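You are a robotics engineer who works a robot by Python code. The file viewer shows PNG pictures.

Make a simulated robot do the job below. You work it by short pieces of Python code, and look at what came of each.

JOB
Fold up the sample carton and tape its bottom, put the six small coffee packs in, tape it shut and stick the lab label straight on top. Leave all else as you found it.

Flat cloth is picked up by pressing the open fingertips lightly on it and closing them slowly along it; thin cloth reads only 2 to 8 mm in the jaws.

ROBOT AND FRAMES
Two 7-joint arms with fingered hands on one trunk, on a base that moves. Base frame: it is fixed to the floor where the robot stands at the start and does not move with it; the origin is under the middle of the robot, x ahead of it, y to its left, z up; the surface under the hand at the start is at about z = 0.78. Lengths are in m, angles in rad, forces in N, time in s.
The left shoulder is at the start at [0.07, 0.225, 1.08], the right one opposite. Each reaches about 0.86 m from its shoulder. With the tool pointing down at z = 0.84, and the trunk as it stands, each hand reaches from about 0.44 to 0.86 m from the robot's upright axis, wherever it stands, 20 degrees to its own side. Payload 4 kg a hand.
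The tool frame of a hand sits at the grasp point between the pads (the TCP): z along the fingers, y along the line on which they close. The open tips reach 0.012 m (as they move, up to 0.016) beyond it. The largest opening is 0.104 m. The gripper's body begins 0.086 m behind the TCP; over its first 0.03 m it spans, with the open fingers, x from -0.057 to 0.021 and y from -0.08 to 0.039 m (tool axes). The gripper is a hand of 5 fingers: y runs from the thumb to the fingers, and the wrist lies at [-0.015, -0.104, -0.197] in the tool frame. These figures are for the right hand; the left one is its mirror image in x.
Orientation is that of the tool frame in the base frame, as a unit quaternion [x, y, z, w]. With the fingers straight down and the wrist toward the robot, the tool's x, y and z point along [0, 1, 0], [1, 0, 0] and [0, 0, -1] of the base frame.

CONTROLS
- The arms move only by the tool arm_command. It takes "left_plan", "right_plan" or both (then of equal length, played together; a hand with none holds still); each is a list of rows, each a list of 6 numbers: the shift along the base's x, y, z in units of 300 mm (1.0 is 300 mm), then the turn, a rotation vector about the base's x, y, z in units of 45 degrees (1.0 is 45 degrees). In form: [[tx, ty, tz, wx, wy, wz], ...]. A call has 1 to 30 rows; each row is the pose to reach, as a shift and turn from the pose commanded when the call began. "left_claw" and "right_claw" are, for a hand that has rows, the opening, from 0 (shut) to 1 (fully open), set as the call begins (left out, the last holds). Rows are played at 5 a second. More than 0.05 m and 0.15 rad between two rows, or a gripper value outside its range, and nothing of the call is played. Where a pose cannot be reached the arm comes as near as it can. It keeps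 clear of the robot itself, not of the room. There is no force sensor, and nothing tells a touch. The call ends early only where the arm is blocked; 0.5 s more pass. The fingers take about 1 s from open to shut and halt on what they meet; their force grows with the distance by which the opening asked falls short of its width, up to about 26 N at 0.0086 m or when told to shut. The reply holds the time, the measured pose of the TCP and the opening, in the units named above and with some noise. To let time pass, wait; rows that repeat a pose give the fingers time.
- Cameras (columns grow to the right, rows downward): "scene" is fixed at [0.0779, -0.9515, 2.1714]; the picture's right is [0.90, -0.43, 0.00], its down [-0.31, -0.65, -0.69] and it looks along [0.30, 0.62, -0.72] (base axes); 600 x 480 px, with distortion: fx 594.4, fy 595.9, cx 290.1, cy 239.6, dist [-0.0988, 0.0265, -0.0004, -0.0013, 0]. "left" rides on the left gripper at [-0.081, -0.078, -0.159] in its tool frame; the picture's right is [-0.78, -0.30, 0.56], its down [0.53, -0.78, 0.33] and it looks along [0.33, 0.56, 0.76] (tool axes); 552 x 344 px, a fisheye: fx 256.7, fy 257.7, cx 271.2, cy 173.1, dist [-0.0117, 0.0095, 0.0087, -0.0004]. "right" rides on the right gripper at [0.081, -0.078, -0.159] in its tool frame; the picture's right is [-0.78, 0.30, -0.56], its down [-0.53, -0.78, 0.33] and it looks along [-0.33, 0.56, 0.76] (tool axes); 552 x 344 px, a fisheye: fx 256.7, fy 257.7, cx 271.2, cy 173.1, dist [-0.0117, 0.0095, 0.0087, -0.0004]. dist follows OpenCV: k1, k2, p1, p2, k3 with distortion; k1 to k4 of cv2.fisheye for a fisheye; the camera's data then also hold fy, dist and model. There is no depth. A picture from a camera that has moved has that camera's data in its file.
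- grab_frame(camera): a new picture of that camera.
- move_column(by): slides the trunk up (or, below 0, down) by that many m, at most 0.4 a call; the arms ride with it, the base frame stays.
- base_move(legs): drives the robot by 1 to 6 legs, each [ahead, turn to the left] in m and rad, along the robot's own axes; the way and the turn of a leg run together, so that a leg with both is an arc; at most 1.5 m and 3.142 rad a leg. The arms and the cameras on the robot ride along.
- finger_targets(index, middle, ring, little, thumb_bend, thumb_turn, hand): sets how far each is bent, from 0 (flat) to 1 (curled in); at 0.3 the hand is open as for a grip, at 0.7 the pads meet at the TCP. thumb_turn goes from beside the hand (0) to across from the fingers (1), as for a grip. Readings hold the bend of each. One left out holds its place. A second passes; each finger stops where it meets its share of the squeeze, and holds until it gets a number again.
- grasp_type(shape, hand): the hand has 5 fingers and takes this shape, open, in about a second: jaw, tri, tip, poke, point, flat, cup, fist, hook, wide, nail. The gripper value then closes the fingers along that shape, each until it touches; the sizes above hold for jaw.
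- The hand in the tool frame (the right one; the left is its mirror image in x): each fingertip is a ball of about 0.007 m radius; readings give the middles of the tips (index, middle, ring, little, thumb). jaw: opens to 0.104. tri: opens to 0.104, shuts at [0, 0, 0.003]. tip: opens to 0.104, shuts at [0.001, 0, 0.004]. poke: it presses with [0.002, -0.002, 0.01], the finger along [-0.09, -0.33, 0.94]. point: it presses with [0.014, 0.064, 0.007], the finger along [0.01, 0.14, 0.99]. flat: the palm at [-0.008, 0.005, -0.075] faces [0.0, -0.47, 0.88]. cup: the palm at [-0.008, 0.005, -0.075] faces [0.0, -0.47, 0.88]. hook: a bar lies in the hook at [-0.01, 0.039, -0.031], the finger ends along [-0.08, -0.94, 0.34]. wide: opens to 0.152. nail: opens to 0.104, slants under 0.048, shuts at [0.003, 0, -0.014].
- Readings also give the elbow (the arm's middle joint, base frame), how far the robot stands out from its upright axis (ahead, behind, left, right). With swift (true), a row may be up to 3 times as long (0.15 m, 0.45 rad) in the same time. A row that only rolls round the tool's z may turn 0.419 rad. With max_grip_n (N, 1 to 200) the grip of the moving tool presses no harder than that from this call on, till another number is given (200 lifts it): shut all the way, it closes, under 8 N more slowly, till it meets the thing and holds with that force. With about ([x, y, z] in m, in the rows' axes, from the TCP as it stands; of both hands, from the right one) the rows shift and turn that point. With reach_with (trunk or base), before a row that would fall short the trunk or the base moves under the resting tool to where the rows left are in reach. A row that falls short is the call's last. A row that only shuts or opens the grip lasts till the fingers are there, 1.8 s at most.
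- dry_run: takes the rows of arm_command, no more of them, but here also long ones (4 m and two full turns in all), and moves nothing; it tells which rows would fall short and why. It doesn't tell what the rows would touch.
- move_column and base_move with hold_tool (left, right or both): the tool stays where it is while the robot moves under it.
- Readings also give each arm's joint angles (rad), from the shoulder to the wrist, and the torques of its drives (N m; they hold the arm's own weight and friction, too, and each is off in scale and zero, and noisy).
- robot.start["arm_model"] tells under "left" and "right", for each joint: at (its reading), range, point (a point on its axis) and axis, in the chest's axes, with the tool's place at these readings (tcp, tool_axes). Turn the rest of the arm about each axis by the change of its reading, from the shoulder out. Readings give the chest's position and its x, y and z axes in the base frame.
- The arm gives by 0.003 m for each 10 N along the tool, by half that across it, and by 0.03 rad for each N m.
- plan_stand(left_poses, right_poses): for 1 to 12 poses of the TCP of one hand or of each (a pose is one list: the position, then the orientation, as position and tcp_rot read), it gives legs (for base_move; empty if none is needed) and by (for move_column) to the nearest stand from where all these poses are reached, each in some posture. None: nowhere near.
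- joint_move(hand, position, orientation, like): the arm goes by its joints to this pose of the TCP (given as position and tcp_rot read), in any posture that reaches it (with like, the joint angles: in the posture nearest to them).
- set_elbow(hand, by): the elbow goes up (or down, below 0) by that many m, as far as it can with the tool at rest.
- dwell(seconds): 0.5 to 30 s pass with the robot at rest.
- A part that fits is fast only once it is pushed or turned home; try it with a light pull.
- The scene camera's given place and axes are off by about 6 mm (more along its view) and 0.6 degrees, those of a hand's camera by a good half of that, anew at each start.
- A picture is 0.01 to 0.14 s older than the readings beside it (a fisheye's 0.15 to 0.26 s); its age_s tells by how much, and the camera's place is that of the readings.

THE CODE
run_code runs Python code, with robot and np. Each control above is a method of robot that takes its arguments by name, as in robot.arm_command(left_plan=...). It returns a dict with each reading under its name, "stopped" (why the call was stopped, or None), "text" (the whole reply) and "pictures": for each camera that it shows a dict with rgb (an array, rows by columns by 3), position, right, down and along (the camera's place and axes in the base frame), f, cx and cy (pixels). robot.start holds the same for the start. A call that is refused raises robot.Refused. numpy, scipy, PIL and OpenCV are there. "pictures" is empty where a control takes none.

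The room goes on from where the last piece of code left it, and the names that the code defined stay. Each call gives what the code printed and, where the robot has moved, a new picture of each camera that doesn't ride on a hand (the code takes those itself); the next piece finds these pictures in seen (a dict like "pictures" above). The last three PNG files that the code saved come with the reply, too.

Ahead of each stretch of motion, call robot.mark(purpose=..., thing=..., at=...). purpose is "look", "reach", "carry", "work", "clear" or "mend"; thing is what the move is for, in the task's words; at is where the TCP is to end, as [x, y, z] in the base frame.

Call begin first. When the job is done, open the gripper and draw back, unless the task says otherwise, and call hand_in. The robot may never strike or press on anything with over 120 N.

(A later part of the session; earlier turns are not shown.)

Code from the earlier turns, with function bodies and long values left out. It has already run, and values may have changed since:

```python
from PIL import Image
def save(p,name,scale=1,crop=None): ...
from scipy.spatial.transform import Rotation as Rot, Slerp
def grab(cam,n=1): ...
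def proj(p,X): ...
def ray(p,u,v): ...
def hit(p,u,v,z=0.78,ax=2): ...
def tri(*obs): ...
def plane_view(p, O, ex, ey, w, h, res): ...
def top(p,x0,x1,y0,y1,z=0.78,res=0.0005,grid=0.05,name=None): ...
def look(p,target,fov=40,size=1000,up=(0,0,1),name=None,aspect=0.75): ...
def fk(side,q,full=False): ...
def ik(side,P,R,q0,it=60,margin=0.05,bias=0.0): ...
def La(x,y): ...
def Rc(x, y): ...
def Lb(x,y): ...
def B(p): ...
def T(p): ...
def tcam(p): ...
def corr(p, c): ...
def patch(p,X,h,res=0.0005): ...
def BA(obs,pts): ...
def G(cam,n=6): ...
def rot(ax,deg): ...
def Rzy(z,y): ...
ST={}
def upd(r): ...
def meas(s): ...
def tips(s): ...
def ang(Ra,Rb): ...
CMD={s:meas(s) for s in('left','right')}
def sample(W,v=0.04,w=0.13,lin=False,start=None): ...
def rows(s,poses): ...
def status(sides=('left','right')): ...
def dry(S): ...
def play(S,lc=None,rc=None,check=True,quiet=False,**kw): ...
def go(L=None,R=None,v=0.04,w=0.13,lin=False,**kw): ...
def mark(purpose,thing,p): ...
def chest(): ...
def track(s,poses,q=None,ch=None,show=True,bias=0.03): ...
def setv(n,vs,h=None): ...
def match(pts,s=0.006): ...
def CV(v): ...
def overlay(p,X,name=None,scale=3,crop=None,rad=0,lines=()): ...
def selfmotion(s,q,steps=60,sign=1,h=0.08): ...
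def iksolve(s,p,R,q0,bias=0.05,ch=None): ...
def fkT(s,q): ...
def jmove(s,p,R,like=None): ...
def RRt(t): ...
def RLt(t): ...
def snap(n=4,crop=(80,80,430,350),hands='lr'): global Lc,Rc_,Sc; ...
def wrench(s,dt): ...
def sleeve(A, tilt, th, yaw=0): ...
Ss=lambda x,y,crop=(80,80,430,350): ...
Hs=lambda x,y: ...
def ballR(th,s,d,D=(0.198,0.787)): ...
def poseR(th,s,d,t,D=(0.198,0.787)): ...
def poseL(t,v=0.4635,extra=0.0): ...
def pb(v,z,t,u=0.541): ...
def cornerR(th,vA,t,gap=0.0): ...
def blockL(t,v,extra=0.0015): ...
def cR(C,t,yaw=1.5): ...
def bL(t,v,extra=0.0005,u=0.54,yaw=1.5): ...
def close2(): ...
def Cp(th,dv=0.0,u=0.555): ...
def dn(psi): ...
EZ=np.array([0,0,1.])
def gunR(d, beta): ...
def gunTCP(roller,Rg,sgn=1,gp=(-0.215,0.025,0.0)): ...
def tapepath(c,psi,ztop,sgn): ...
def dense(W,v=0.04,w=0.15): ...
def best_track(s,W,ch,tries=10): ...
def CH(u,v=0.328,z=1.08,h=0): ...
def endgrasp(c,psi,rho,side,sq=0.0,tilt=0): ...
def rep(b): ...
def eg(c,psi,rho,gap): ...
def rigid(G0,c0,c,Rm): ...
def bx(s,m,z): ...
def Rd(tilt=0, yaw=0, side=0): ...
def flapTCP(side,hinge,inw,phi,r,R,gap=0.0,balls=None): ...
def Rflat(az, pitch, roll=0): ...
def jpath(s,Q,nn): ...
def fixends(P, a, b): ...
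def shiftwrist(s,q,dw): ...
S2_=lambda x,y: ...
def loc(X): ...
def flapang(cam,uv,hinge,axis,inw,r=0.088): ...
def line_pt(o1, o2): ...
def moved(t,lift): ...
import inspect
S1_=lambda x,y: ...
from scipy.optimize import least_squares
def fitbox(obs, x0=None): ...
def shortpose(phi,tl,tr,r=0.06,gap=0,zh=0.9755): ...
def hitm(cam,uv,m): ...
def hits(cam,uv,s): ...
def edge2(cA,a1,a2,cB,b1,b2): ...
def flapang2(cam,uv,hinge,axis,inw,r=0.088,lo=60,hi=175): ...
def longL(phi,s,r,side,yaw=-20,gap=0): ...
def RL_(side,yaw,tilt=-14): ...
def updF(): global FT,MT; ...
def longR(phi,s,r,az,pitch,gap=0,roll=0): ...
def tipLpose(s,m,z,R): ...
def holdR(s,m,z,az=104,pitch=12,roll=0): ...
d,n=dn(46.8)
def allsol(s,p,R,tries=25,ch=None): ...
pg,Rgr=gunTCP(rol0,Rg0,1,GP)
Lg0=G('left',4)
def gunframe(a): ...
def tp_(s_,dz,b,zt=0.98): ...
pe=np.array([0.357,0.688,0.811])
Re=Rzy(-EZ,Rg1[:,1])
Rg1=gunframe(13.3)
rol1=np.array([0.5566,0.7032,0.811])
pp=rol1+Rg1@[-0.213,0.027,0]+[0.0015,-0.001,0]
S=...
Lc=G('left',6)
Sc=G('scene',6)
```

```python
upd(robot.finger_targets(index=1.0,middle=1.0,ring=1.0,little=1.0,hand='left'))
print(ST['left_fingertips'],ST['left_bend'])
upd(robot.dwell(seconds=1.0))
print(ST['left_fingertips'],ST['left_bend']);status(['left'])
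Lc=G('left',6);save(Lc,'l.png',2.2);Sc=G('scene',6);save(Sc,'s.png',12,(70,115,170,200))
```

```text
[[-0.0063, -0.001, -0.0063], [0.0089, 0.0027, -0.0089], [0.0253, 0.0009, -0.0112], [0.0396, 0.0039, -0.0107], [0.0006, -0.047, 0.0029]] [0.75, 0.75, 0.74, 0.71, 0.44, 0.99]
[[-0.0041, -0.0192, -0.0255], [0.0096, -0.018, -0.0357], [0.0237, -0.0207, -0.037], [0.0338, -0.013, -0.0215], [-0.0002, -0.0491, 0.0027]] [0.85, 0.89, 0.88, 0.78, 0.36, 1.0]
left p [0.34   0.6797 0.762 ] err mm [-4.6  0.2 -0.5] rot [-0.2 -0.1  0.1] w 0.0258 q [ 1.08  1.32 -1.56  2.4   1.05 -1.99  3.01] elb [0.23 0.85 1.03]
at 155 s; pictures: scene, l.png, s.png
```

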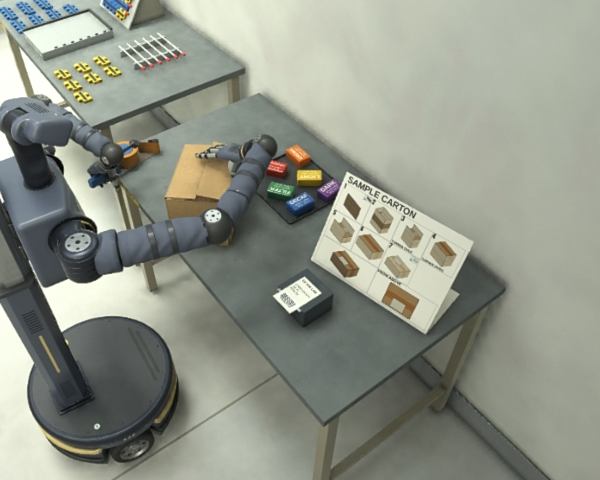

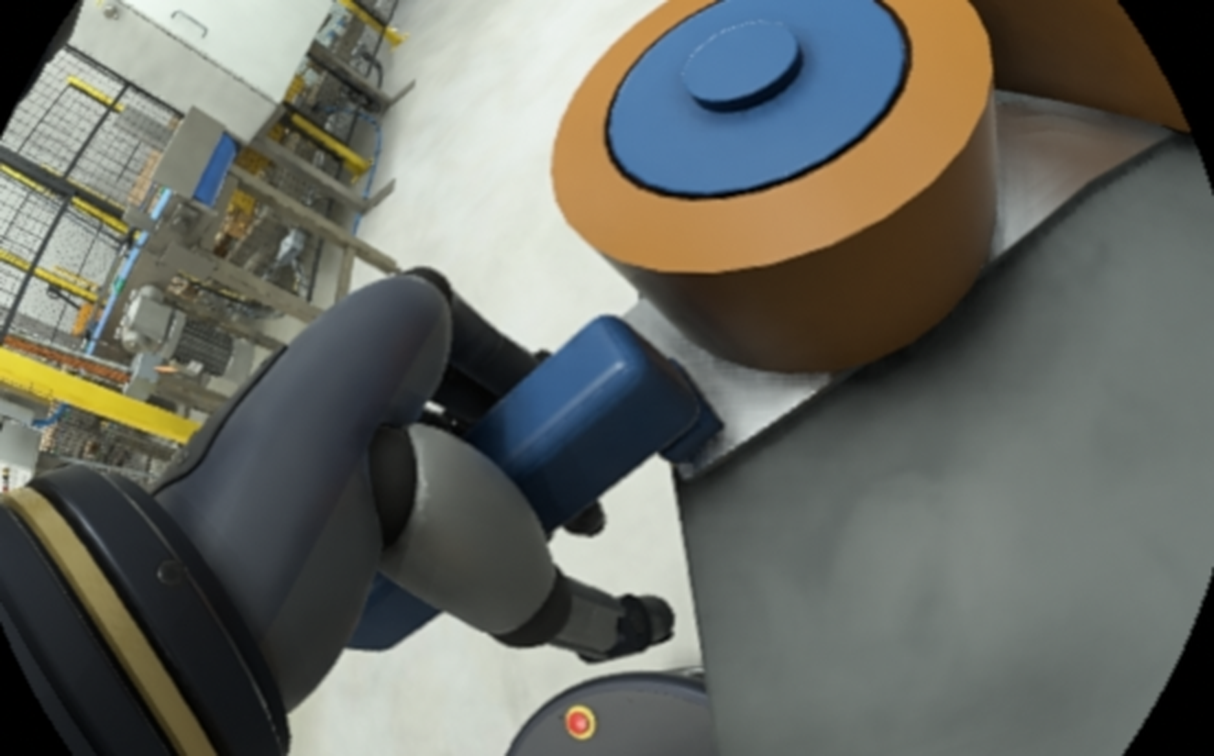

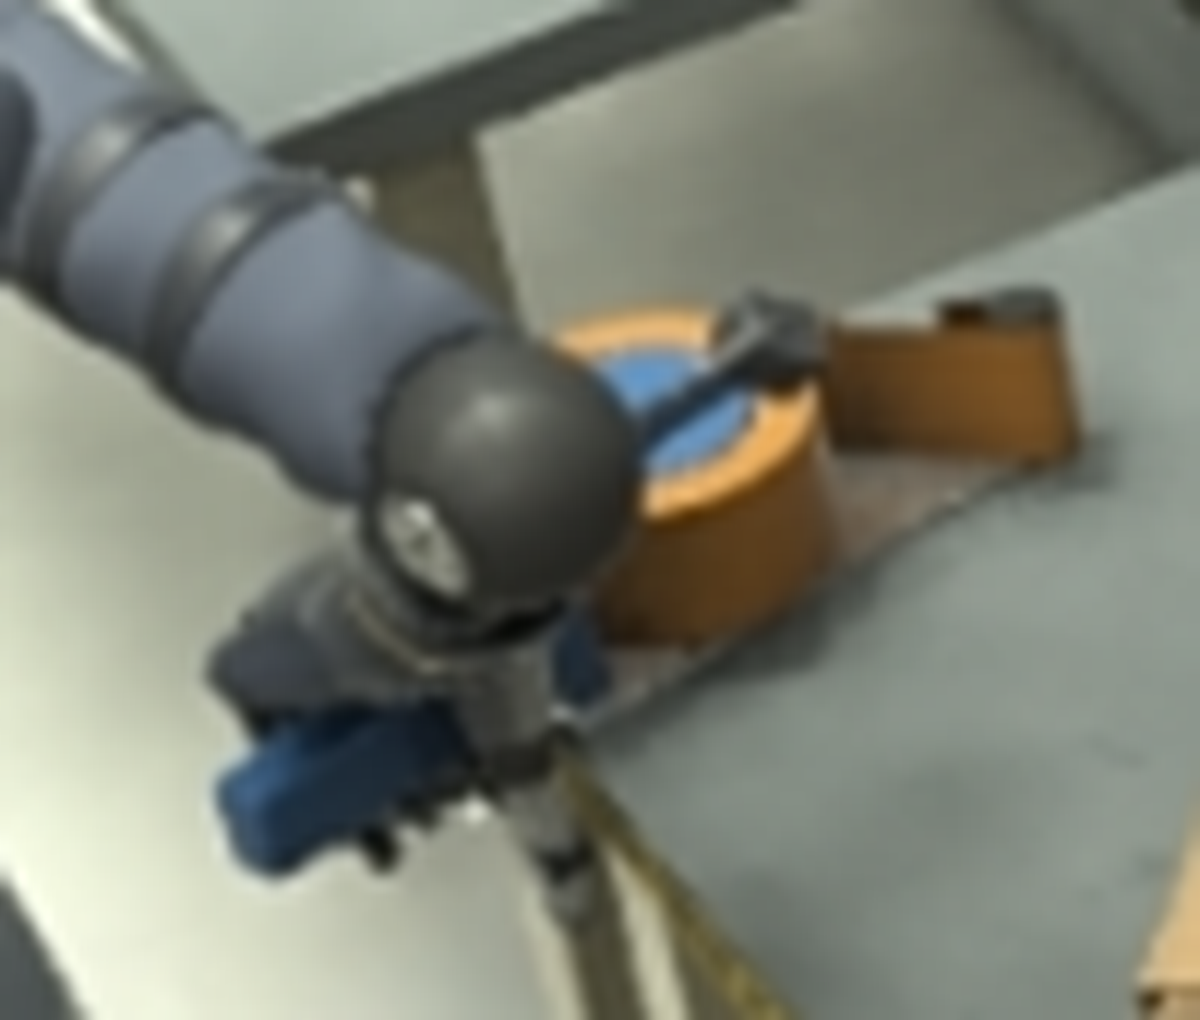

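```python
upd(robot.finger_targets(thumb_bend=1.0,hand='left'))
print(ST['left_fingertips'],ST['left_bend'])
upd(robot.dwell(seconds=0.8))
print(ST['left_fingertips'],ST['left_bend']);status(['left'])
Lc=G('left',6);save(Lc,'l.png',2.2);Sc=G('scene',6);save(Sc,'s.png',12,(70,115,170,200))
```

```text
[[-0.0036, -0.0095, -0.0379], [0.0104, -0.0174, -0.0458], [0.0235, -0.0244, -0.0497], [0.0337, -0.0179, -0.0304], [-0.0055, 0.0037, -0.0099]] [0.89, 0.94, 0.93, 0.83, 0.86, 1.0]
[[-0.0053, -0.0083, -0.0448], [0.0097, -0.0193, -0.0455], [0.0228, -0.0243, -0.0481], [0.0333, -0.0198, -0.0415], [-0.0042, 0.012, -0.0163]] [0.92, 0.94, 0.93, 0.87, 0.84, 0.97]
left p [0.3409 0.6814 0.7612] err mm [-3.7  1.9 -1.3] rot [-0.6  0.5  0.2] w 0.0212 q [ 1.08  1.32 -1.56  2.39  1.06 -1.98  3.  ] elb [0.23 0.85 1.03]
at 157 s; pictures: scene, l.png, s.png
```

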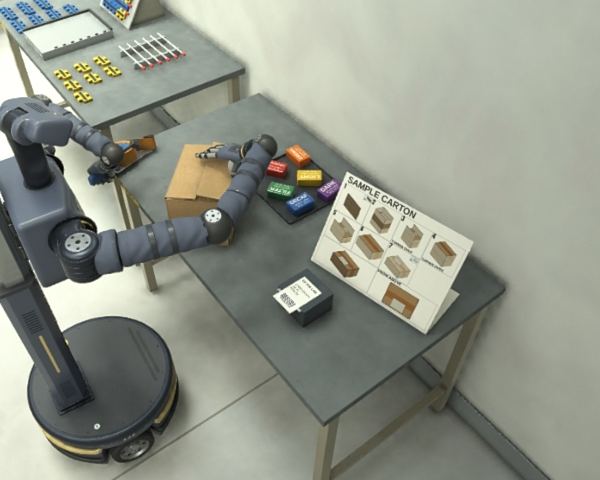

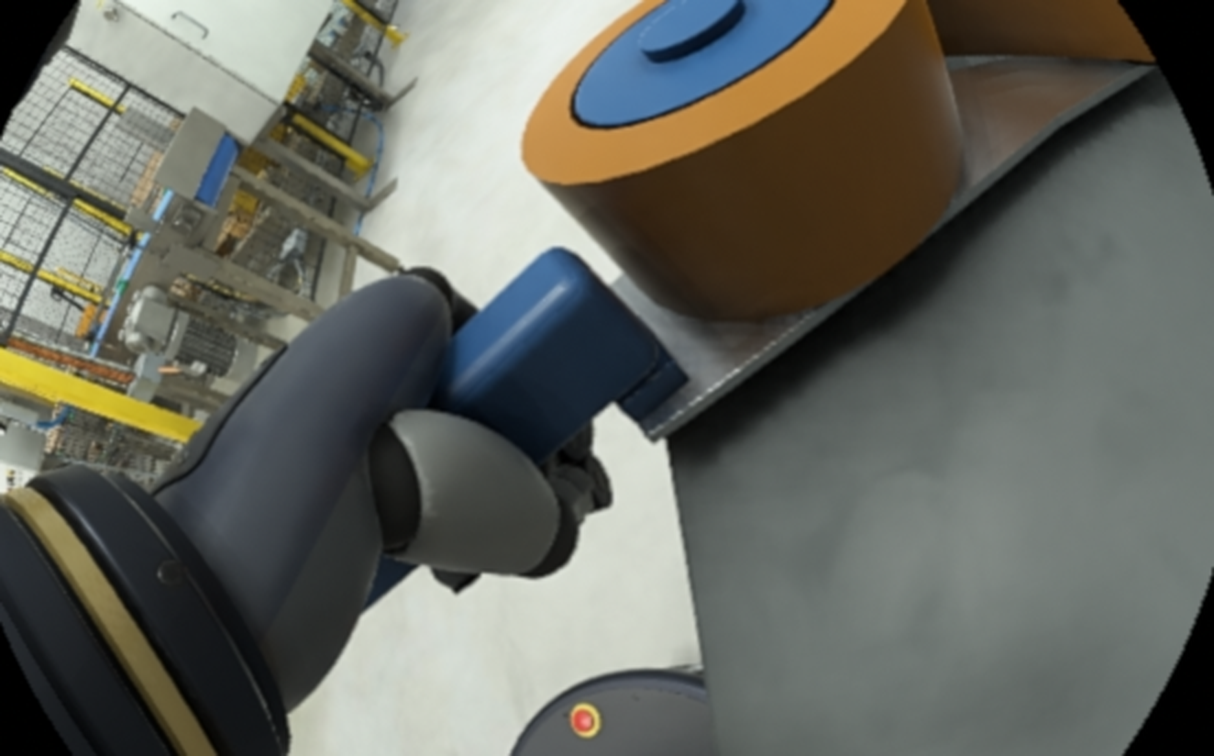

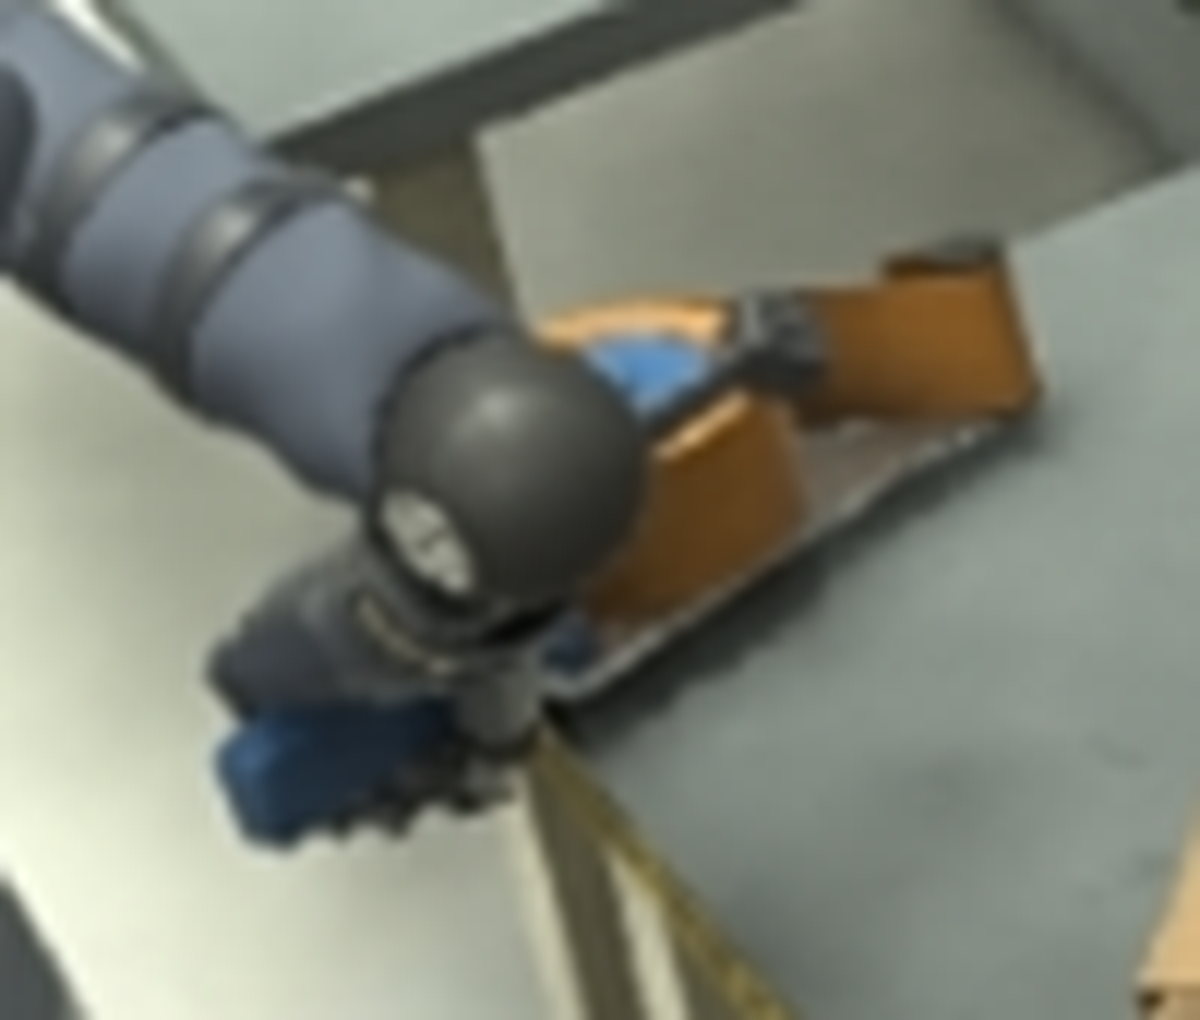

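```python
pL,RLc=CMD['left']
tq=np.array(ST['left_joint torques'])
R1=rot('z',-6)@RLc
mark('carry','tape gun',pL+[0.02,0,0.09])
go(L=[(pL+[0.0,0,0.03],RLc),(pL+[0.02,-0.005,0.09],R1)],v=[0.012,0.025])
print(ST['left_fingertips'],ST['left_bend'],wrench('left',np.array(ST['left_joint torques'])-tq))
Lc=G('left',6);save(Lc,'l.png',2.2);Sc=G('scene',6);save(Sc,'s.png',12,(70,95,180,190));Rc_=G('right',6);save(Rc_,'r.png',8,(170,0,330,110))
```

```text
left p [0.363  0.6752 0.852 ] err mm [-1.6  0.7 -0.5] rot [-0.3  0.2  0.4] w 0.0213 q [ 1.85  1.3  -2.06  2.45  1.31 -2.    2.92] elb [0.24 0.85 1.11]
[[-0.0053, -0.0083, -0.0448], [0.0098, -0.0188, -0.0473], [0.0229, -0.0243, -0.0494], [0.0331, -0.0195, -0.0434], [-0.0042, 0.012, -0.0163]] [0.92, 0.94, 0.93, 0.88, 0.83, 0.95] [  9.7536 -11.6851  -7.5522]
at 160 s; pictures: scene, l.png, s.png, r.png
```

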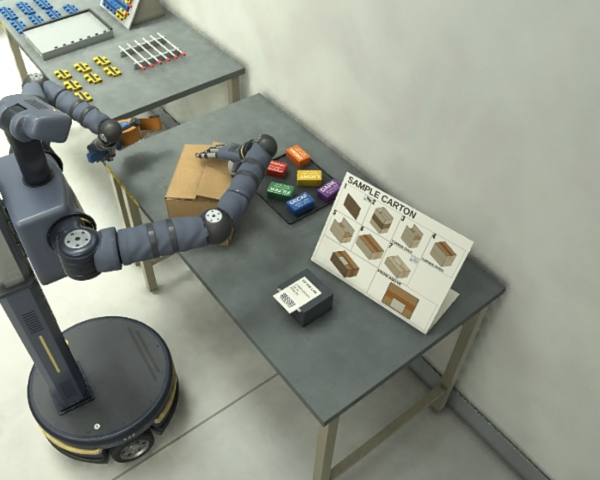

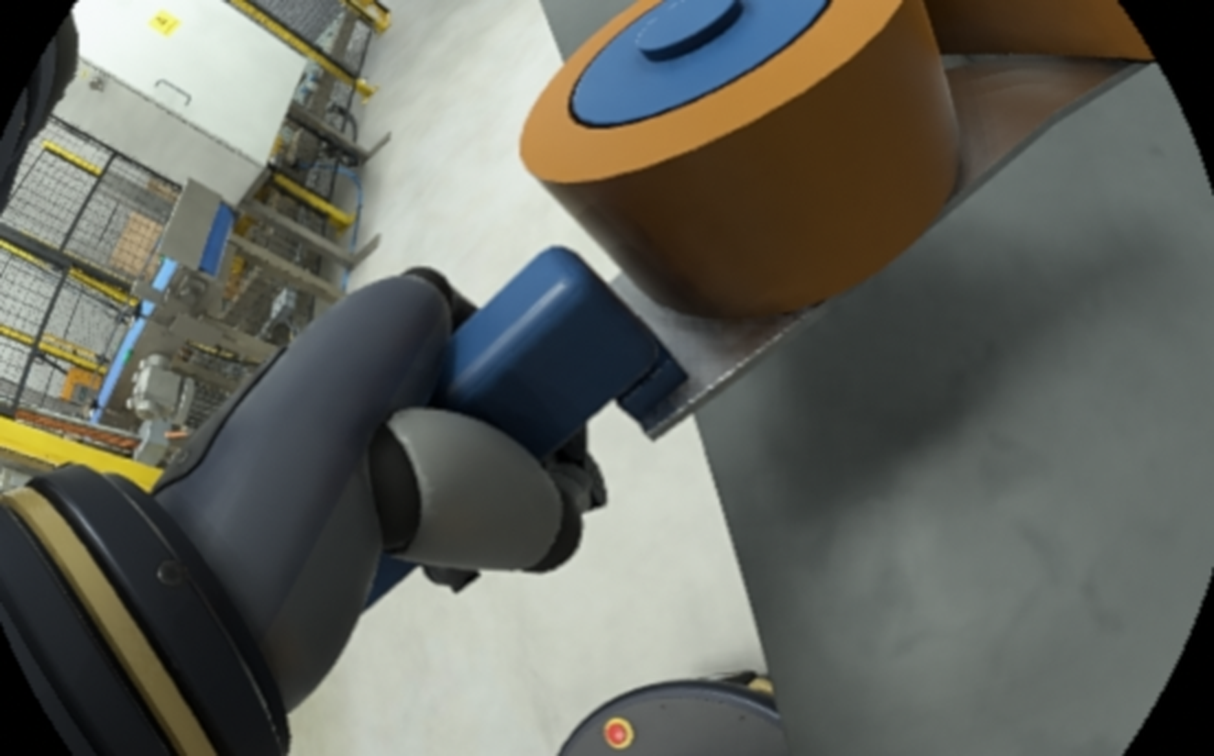

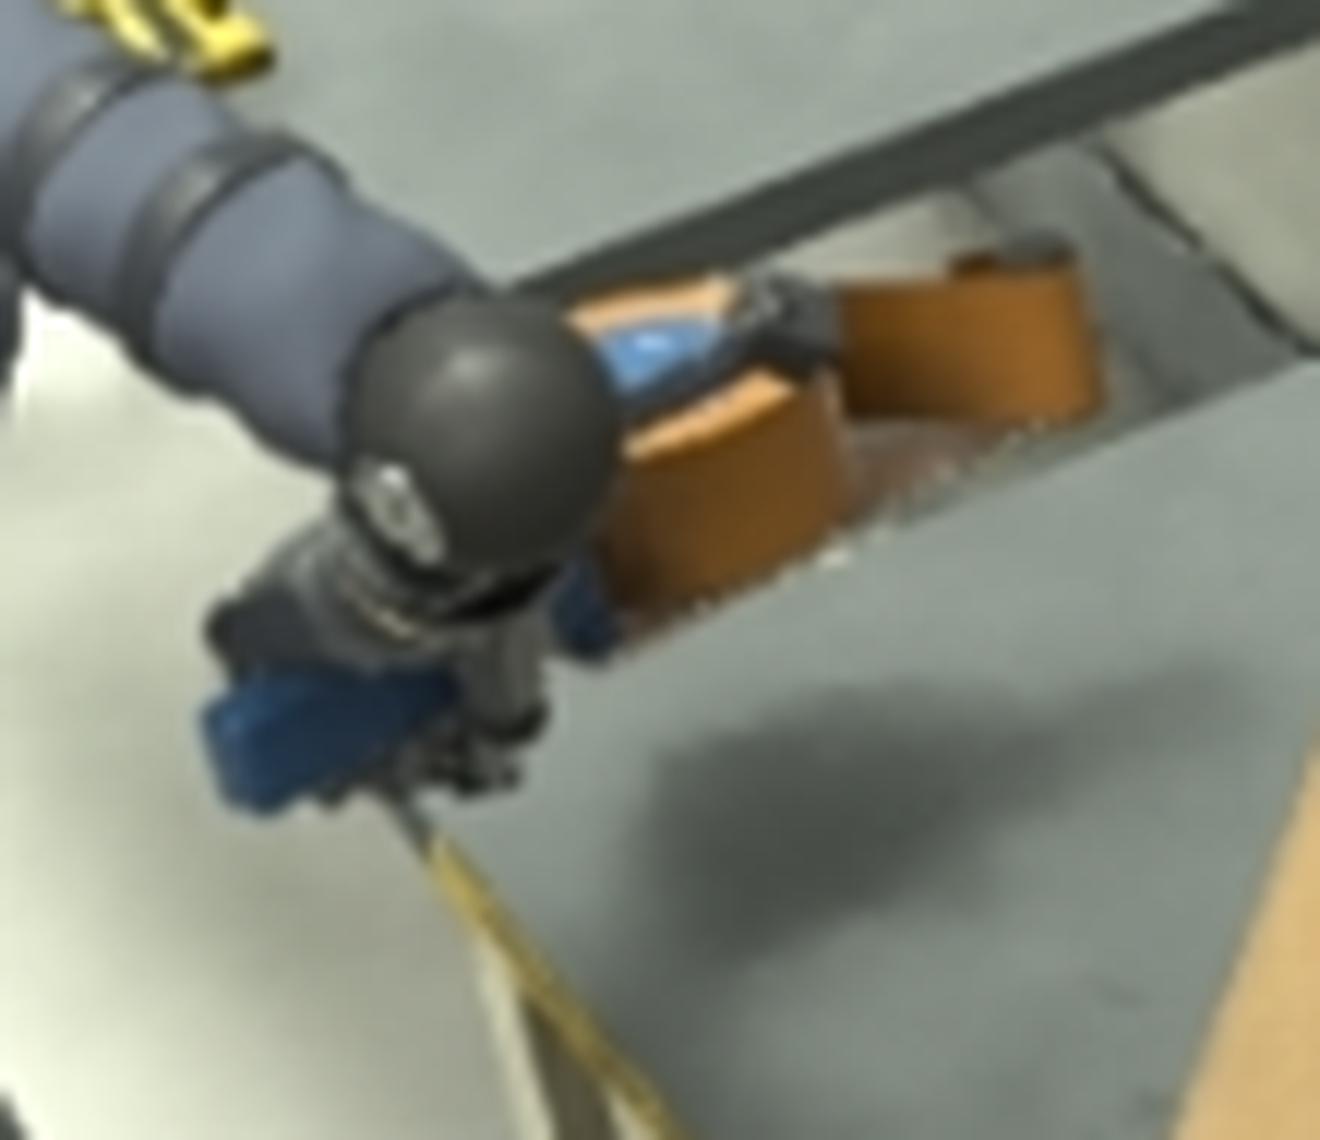

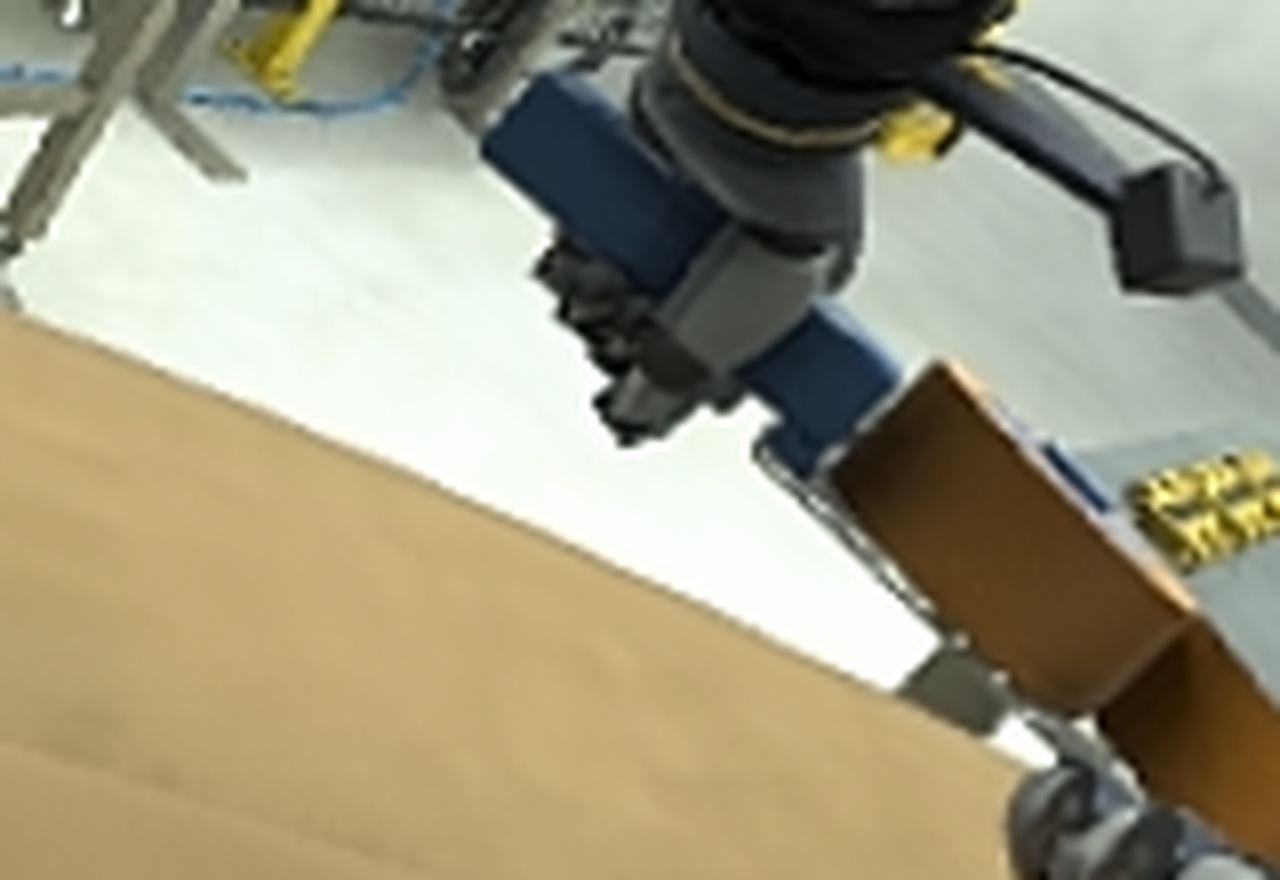

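```python
RC=np.array([-0.1084,0.0601])
def gres(cam,Rg,o,circ=(),pts=()):
    r=[]
    for (c,rad,h),uvs in circ:
        for uv in uvs:
            ry=Rg.T@ray(cam,*uv);oc=Rg.T@(cam['position']-o);ry/=np.linalg.norm(ry)
            a=np.linspace(0,2*np.pi,720);P=np.c_[c[0]+rad*np.cos(a),c[1]+rad*np.sin(a),np.full(720,h)]-oc
            e=np.linalg.norm(P-np.outer(P@ry,ry),axis=1);t=(h-oc[2])/ry[2];q=oc+t*ry
            r.append(e.min()*np.sign(np.hypot(*(q[:2]-c))-rad))
    for X,uv,w in pts:
        ry=ray(cam,*uv);ry=ry/np.linalg.norm(ry);v=o+Rg@np.array(X)-cam['position'];r+=list(w*(v-(v@ry)*ry))
    return r
def H(l): return [Hs(*q) for q in l]
# reference: picture at the first pinch, gun flat on the table
def f0(x): return gres(Lg0,gunframe(x[2]),np.array([x[0],x[1],0.811]),[((RC,0.055,0.026),H([(611,270),(640,360),(740,411),(880,375),(958,235),(900,118),(800,96),(680,150)]))],[((0,0,0.026),Hs(1170,160),1)])
o=least_squares(f0,[0.8823,0.6532,9.6],diff_step=1e-3);print(o.x,np.round(o.fun*1000,1));Rr=gunframe(o.x[2]);orr=np.array([o.x[0],o.x[1],0.811])
for nm,uv,z in [('plate rear -l',(697,516),0.782),('plate rear +l',(636,393),0.785),('plate bend',(1040,322),0.785),('plate/tape',(1120,285),0.785),('core',(657,265),0.837),('core',(896,215),0.837),('roll bottom',(810,451),0.789),('roller bottom',(1143,288),0.787)]:
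    X=Rr.T@(hit(Lg0,*Hs(*uv),z)-orr);print(nm,X.round(4),np.hypot(*(X[:2]-RC)).round(4))
```

```text
[ 0.8812  0.6554 11.1732] [ 0.6 -0.2 -0.1  0.7 -0.2  1.1  0.4 -0.9  0.9 -0.4  0.5]
plate rear -l [-0.1851  0.018  -0.029 ] 0.0874
plate rear +l [-0.1857  0.0749 -0.026 ] 0.0787
plate bend [-0.0462  0.0043 -0.026 ] 0.0835
plate/tape [-0.0127 -0.0039 -0.026 ] 0.1151
core [-0.1432  0.0759  0.026 ] 0.0382
core [-0.0775  0.0387  0.026 ] 0.0376
roll bottom [-0.1374  0.014  -0.022 ] 0.0545
roller bottom [-0.0077 -0.0104 -0.024 ] 0.1229
at 160 s; pictures: none, as the robot has not moved
```

```python
pt,Rt=meas('left')
cS=lambda x,y:((x+.5)/12-.5+70,(y+.5)/12-.5+95)
def mk(x): return Rt@Rot.from_rotvec(x[3:]).as_matrix()@np.array([[-1,0,0],[0,1,0],[0,0,-1.]]),pt+Rt@x[:3]
def f1(x):
    Rg,o=mk(x)
    return gres(Lc,Rg,o,[((RC,0.055,0.026),H([(520,150),(528,170),(560,182),(620,172),(700,146),(780,107),(850,57),(895,10),(545,100),(600,36),(630,5)])),((RC,0.038,0.026),H([(571,105),(580,122),(610,127),(680,112),(750,80),(800,42),(828,5),(600,52),(640,15)])),((RC,0.055,-0.022),H([(665,305),(720,318),(780,313),(840,292),(900,252),(945,205)]))],
      [((-0.1851,0.018,-0.029),Hs(654,440),1),((-0.0462,0.0043,-0.026),Hs(1055,122),0.5)])+gres(Sc,Rg,o,[],[((0,0,0.026),cS(1038,247),0.3),((-0.299,0.031,0),cS(245,752),0.2)])
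o=least_squares(f1,np.array([-0.21,0.01,-0.055,0.2,0,0]),x_scale=[.01,.01,.01,.1,.1,.1],diff_step=None,loss='soft_l1',f_scale=0.002,jac='3-point');print(o.x.round(4),np.degrees(o.x[3:]).round(1),np.round(o.fun*1000,1))
Rg,og=mk(o.x);TG_R=Rt.T@Rg;TG_p=Rt.T@(og-pt);print(TG_R.round(3),TG_p.round(4))
def gunlines(Rg,og):
    L=[]
    for c,r_,hs in [(RC,0.055,(0.026,-0.022)),((0,0),0.0123,(0.026,-0.024))]:
        for h in hs:
            a=np.linspace(0,2*np.pi,25);P=[og+Rg@[c[0]+r_*np.cos(t),c[1]+r_*np.sin(t),h] for t in a];L+=list(zip(P[:-1],P[1:]))
    L+=[(og+Rg@[-0.0121,0.0259,-0.024],og+Rg@[-0.0121,0.0259,0.026]),(og+Rg@[-0.1735,0.031,0.016],og+Rg@[-0.30,0.031,0.016])]
    return L
overlay(Lc,[],'l.png',2.2,lines=gunlines(Rg,og));overlay(Sc,[],'s.png',12,(70,95,180,190),lines=gunlines(Rg,og));overlay(Rc_,[],'r.png',8,(170,0,330,110),lines=gunlines(Rg,og));
```

```text
[-0.2206  0.0064 -0.0616  0.1861  0.0509 -0.1977] [ 10.7   2.9 -11.3] [ 0.4  0.2 -0.  -0.6 -0.3 -0.1 -0.5 -0.5 -1.6 -1.   1.1  0.2 -0.1 -0.1  0.6  1.   0.5 -0.5  0.4  0.9 -0.3  0.1  0.3  0.2 -0.2  0.5 -0.3 -0.2  0.   0.4  0.5
  0.7  0.3 -0.2 -0.1 -1.4 -0.1 -0.6]
[[-0.979  0.2   -0.032]
 [ 0.191  0.963  0.189]
 [ 0.069  0.179 -0.982]] [-0.2206  0.0064 -0.0616]
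at 160 s; pictures: l.png, s.png, r.png
```

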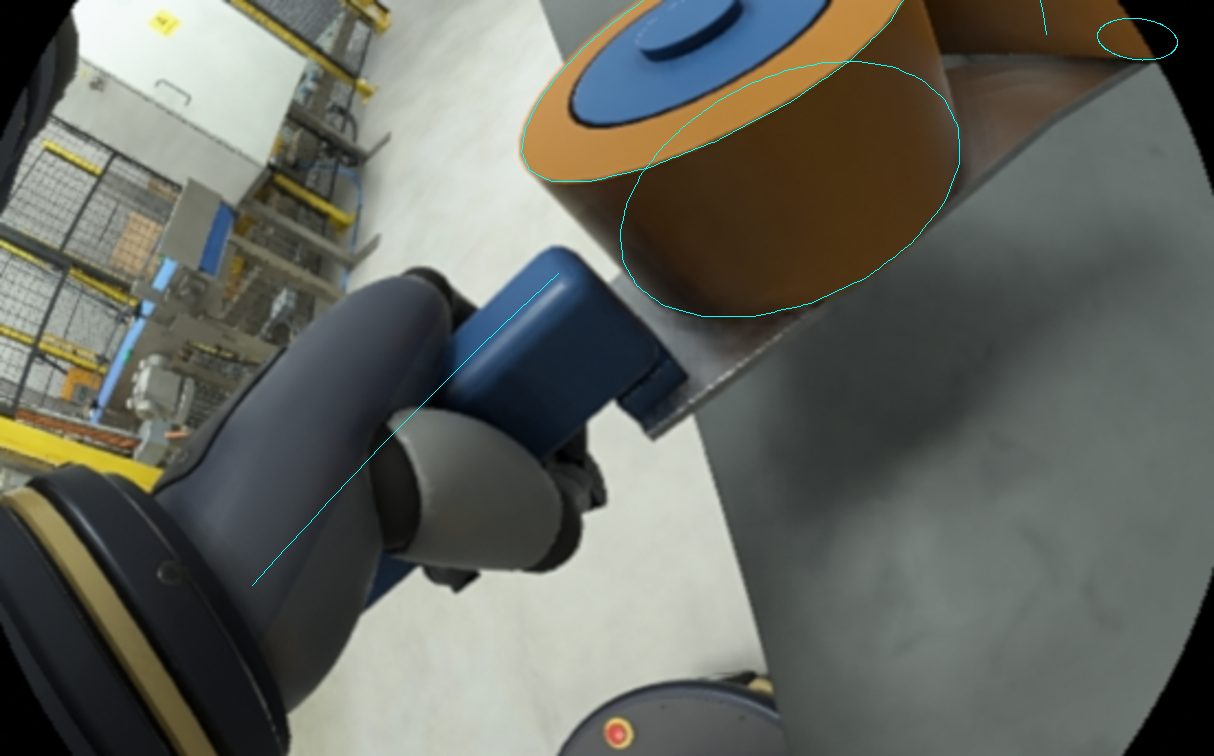

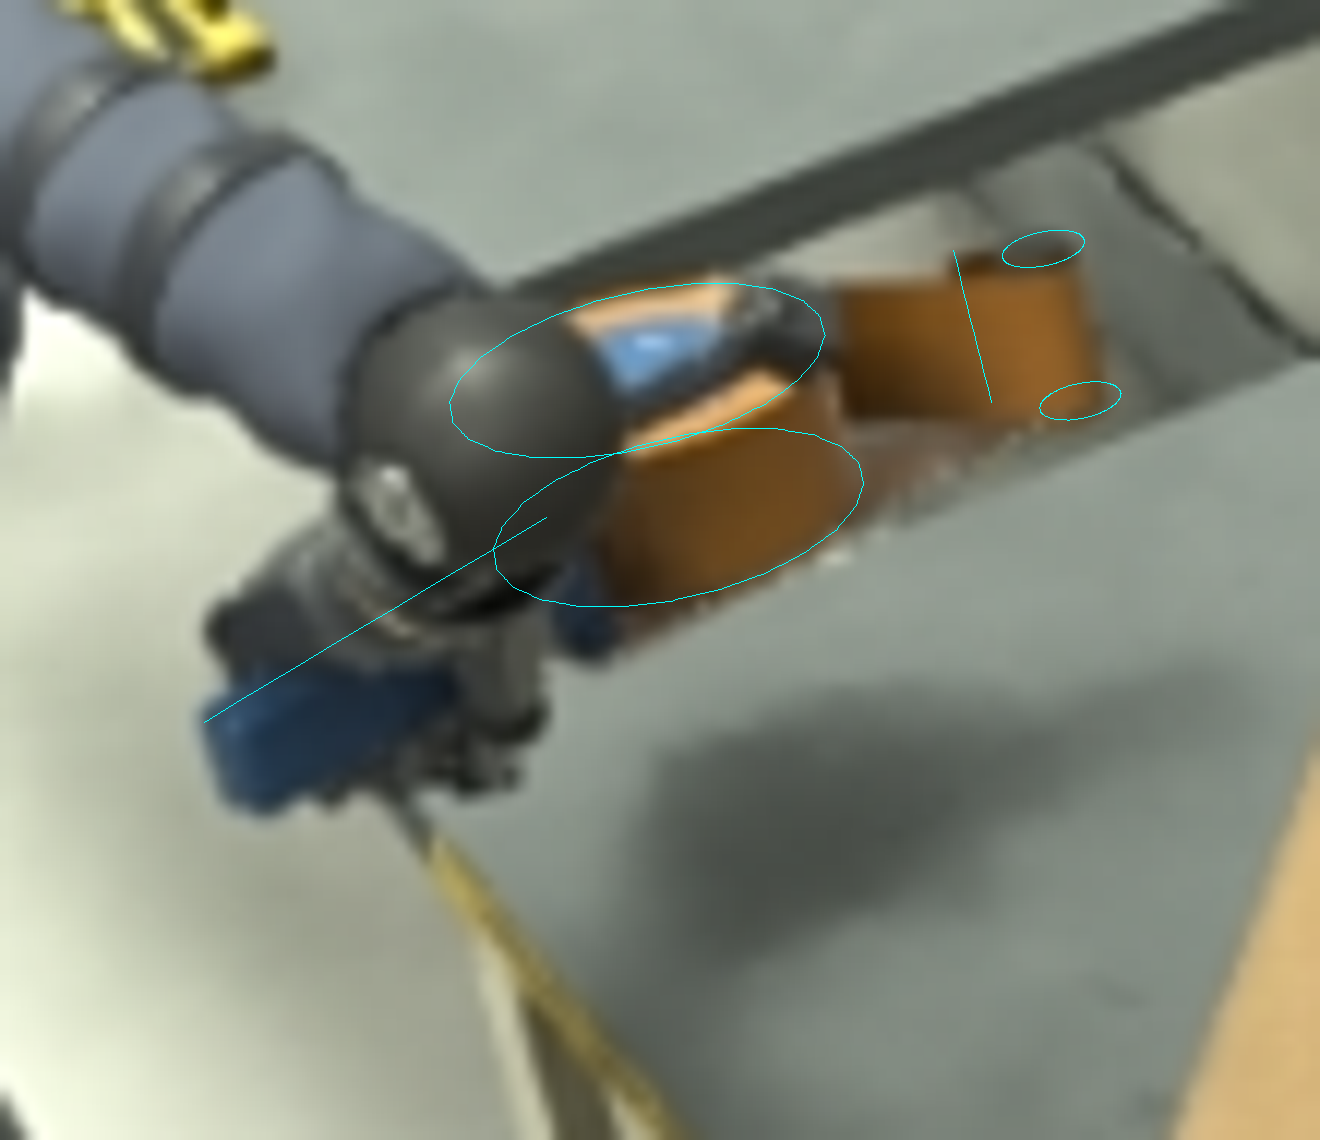

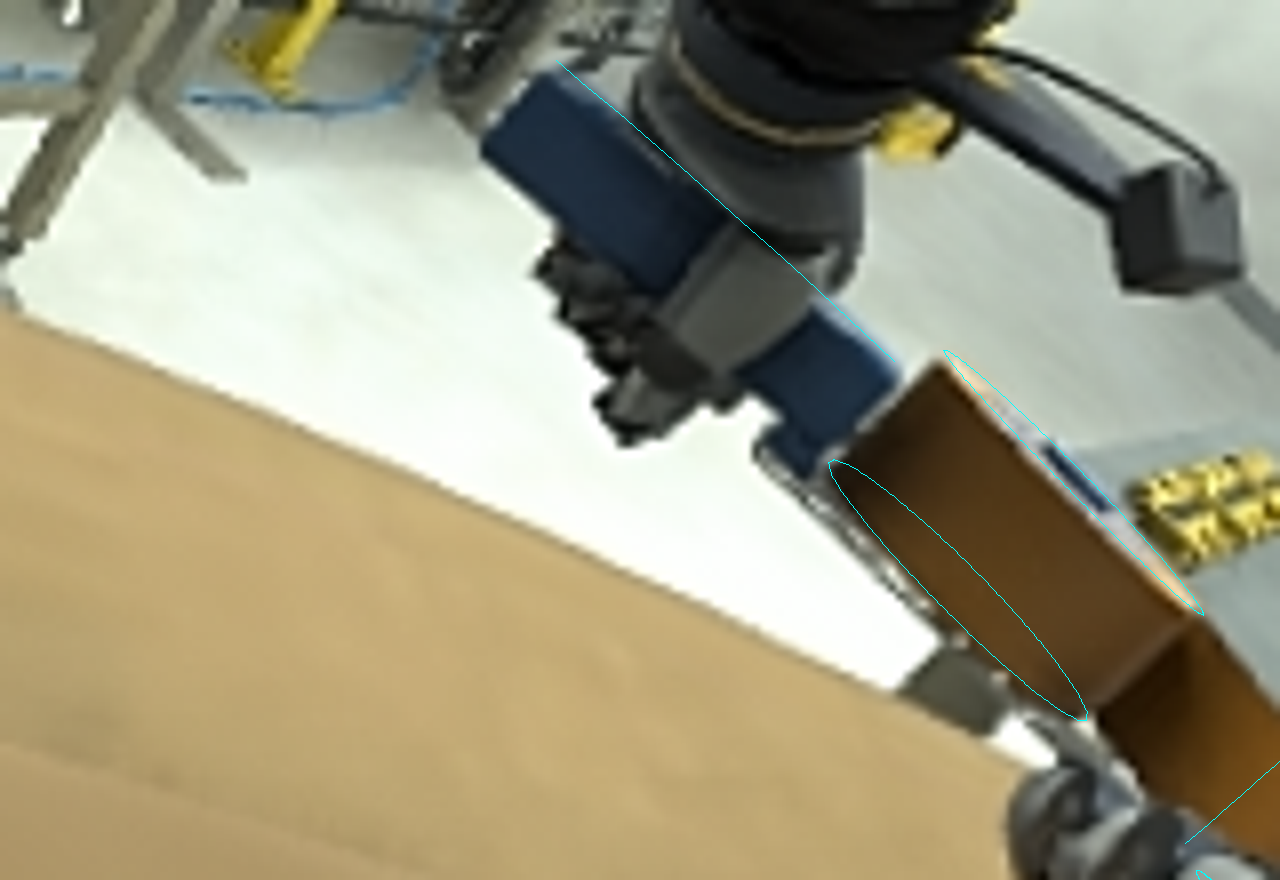

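```python
def gtool(roller,Rg):
    R=Rg@TG_R.T;return np.array(roller)-R@TG_p,R
def gnow(P=None):
    p,R=P or meas('left');return p+R@TG_p,R@TG_R
def tp_(s_,z,b,m=0): return gtool(bx(s_,m,z),gunR(d,b))
KEY=[('pre',(-0.18,0.95,-5)),('start',(-0.145,0.935,-5)),('top',(-0.125,0.992,10)),('mid',(0,0.992,25)),('far',(0.13,0.992,40)),('end',(0.145,0.935,60)),('cut',(0.145,0.935,30))]
for nm,a in KEY:
    P=tp_(*a);print(nm,P[0].round(3),'wrist',(P[0]+P[1]@[0.015,-0.104,-0.197]).round(3))
    if nm in('pre','mid','end'):
        for q,el in allsol('left',*P,10): print('   ',q.round(2),el.round(2))
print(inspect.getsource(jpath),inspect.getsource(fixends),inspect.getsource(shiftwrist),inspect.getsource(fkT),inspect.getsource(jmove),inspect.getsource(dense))
print({k:v for k,v in ST.items() if 'stand' in k or 'ahead' in k or 'chest' in k})
```

```text
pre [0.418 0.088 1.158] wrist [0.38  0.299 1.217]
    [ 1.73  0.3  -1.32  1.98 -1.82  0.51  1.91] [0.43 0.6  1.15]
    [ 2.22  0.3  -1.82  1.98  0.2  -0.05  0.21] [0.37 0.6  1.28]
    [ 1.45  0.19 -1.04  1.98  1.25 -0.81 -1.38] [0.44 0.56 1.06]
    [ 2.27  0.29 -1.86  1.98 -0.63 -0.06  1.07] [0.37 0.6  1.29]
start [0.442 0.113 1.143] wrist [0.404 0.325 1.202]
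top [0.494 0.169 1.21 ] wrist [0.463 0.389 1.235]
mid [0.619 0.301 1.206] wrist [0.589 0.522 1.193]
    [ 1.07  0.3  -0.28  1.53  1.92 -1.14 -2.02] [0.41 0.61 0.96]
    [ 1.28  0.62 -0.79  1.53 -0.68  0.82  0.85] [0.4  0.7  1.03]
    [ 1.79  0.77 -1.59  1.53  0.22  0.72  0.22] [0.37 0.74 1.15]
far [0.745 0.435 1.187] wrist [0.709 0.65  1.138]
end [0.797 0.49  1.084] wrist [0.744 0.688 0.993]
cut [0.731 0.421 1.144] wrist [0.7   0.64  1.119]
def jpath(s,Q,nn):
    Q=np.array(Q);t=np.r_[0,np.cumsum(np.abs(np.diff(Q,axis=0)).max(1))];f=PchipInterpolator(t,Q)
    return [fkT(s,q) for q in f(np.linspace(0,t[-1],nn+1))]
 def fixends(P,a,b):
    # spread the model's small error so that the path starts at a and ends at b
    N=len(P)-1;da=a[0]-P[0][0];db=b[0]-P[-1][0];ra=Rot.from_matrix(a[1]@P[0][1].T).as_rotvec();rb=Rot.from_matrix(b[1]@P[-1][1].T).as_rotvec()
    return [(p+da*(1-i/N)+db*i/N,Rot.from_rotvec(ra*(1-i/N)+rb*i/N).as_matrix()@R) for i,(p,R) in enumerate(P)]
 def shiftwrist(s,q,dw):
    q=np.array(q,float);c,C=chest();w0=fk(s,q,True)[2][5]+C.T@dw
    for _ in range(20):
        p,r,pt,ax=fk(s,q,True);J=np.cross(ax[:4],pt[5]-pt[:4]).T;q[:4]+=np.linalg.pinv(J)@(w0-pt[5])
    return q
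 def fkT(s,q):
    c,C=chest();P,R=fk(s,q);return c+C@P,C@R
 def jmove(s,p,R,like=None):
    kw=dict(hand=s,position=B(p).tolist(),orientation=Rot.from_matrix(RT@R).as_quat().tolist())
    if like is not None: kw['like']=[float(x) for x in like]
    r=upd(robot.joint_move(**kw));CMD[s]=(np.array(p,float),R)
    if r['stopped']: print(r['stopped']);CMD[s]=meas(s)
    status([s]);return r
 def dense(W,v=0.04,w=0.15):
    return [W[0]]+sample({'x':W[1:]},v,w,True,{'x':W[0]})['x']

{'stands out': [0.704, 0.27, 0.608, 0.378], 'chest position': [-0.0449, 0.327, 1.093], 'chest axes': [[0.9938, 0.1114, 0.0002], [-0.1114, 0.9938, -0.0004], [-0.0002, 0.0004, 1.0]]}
at 160 s; pictures: none, as the robot has not moved
```

```python
def gunpts(P):
    o,Rg=gnow(P);return {'roller':o,'roll':o+Rg@[RC[0],RC[1],0],'butt':o+Rg@[-0.3,0.031,0],'tcp':P[0],'wrist':P[0]+P[1]@[0.015,-0.104,-0.197],'cam':P[0]+P[1]@[-0.081,-0.078,-0.159]}
qa=np.array(ST['left_joint angles'])
Ppre=tp_(-0.185,0.965,-5)
qb,e,a,el=iksolve('left',*Ppre,[2.2,0.3,-1.8,1.98,0.2,-0.05,0.2],bias=0.0);print(qb.round(2),e,a)
P=fixends(jpath('left',[qa,qb],12),CMD['left'],Ppre)
for p in P:
    g=gunpts(p);print({k:v.round(2).tolist() for k,v in g.items() if k!='wrist'},loc(g['roller']).round(2))
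print('right cam',loc(Rc_['position']),'right wrist',loc(CMD['right'][0]+CMD['right'][1]@[-0.015,-0.104,-0.197]),'right elbow',loc(T(ST['right_elbow'])))
```

```text
[ 2.27  0.29 -1.82  1.96  0.23 -0.03  0.23] 1.3814869638685437e-08 1.0092893865517354e-07
{'roller': [0.58, 0.71, 0.91], 'roll': [0.46, 0.73, 0.91], 'butt': [0.29, 0.64, 0.93], 'tcp': [0.36, 0.67, 0.85], 'cam': [0.45, 0.61, 1.01]} [0.32 0.24 0.91]
{'roller': [0.63, 0.61, 0.93], 'roll': [0.52, 0.67, 0.92], 'butt': [0.33, 0.63, 0.93], 'tcp': [0.42, 0.63, 0.86], 'cam': [0.48, 0.56, 1.03]} [0.28 0.13 0.93]
{'roller': [0.66, 0.51, 0.97], 'roll': [0.57, 0.59, 0.94], 'butt': [0.38, 0.62, 0.94], 'tcp': [0.47, 0.59, 0.87], 'cam': [0.49, 0.51, 1.05]} [0.22 0.04 0.97]
{'roller': [0.66, 0.4, 1.01], 'roll': [0.6, 0.51, 0.98], 'butt': [0.43, 0.59, 0.96], 'tcp': [0.51, 0.54, 0.9], 'cam': [0.49, 0.46, 1.08]} [ 0.14 -0.03  1.01]
{'roller': [0.62, 0.3, 1.05], 'roll': [0.61, 0.42, 1.02], 'butt': [0.48, 0.56, 0.98], 'tcp': [0.54, 0.48, 0.93], 'cam': [0.48, 0.41, 1.1]} [ 0.05 -0.07  1.05]
{'roller': [0.56, 0.23, 1.07], 'roll': [0.59, 0.34, 1.05], 'butt': [0.52, 0.52, 1.02], 'tcp': [0.56, 0.43, 0.97], 'cam': [0.45, 0.38, 1.12]} [-0.05 -0.08  1.07]
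{'roller': [0.49, 0.17, 1.08], 'roll': [0.56, 0.28, 1.08], 'butt': [0.55, 0.47, 1.06], 'tcp': [0.57, 0.37, 1.0], 'cam': [0.43, 0.35, 1.13]} [-0.14 -0.06  1.08]
{'roller': [0.42, 0.15, 1.07], 'roll': [0.52, 0.22, 1.1], 'butt': [0.57, 0.41, 1.11], 'tcp': [0.57, 0.32, 1.04], 'cam': [0.4, 0.33, 1.13]} [-0.2  -0.03  1.07]
{'roller': [0.37, 0.15, 1.04], 'roll': [0.47, 0.19, 1.1], 'butt': [0.56, 0.34, 1.16], 'tcp': [0.56, 0.26, 1.08], 'cam': [0.38, 0.32, 1.13]} [-0.24  0.01  1.04]
{'roller': [0.34, 0.16, 1.01], 'roll': [0.43, 0.16, 1.1], 'butt': [0.54, 0.28, 1.2], 'tcp': [0.54, 0.21, 1.11], 'cam': [0.37, 0.31, 1.12]} [-0.25  0.04  1.01]
{'roller': [0.35, 0.18, 0.98], 'roll': [0.39, 0.15, 1.09], 'butt': [0.5, 0.22, 1.24], 'tcp': [0.51, 0.16, 1.14], 'cam': [0.37, 0.3, 1.12]} [-0.23  0.04  0.98]
{'roller': [0.37, 0.19, 0.96], 'roll': [0.37, 0.14, 1.08], 'butt': [0.44, 0.17, 1.26], 'tcp': [0.46, 0.12, 1.16], 'cam': [0.38, 0.29, 1.12]} [-0.21  0.03  0.96]
{'roller': [0.41, 0.18, 0.97], 'roll': [0.36, 0.13, 1.07], 'butt': [0.37, 0.14, 1.26], 'tcp': [0.41, 0.08, 1.17], 'cam': [0.39, 0.27, 1.13]} [-0.18  0.    0.96]
right cam [-0.1169 -0.1317  1.0914] right wrist [-0.0457 -0.1976  1.1198] right elbow [-0.3416 -0.1095  1.0891]
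at 160 s; pictures: none, as the robot has not moved
```

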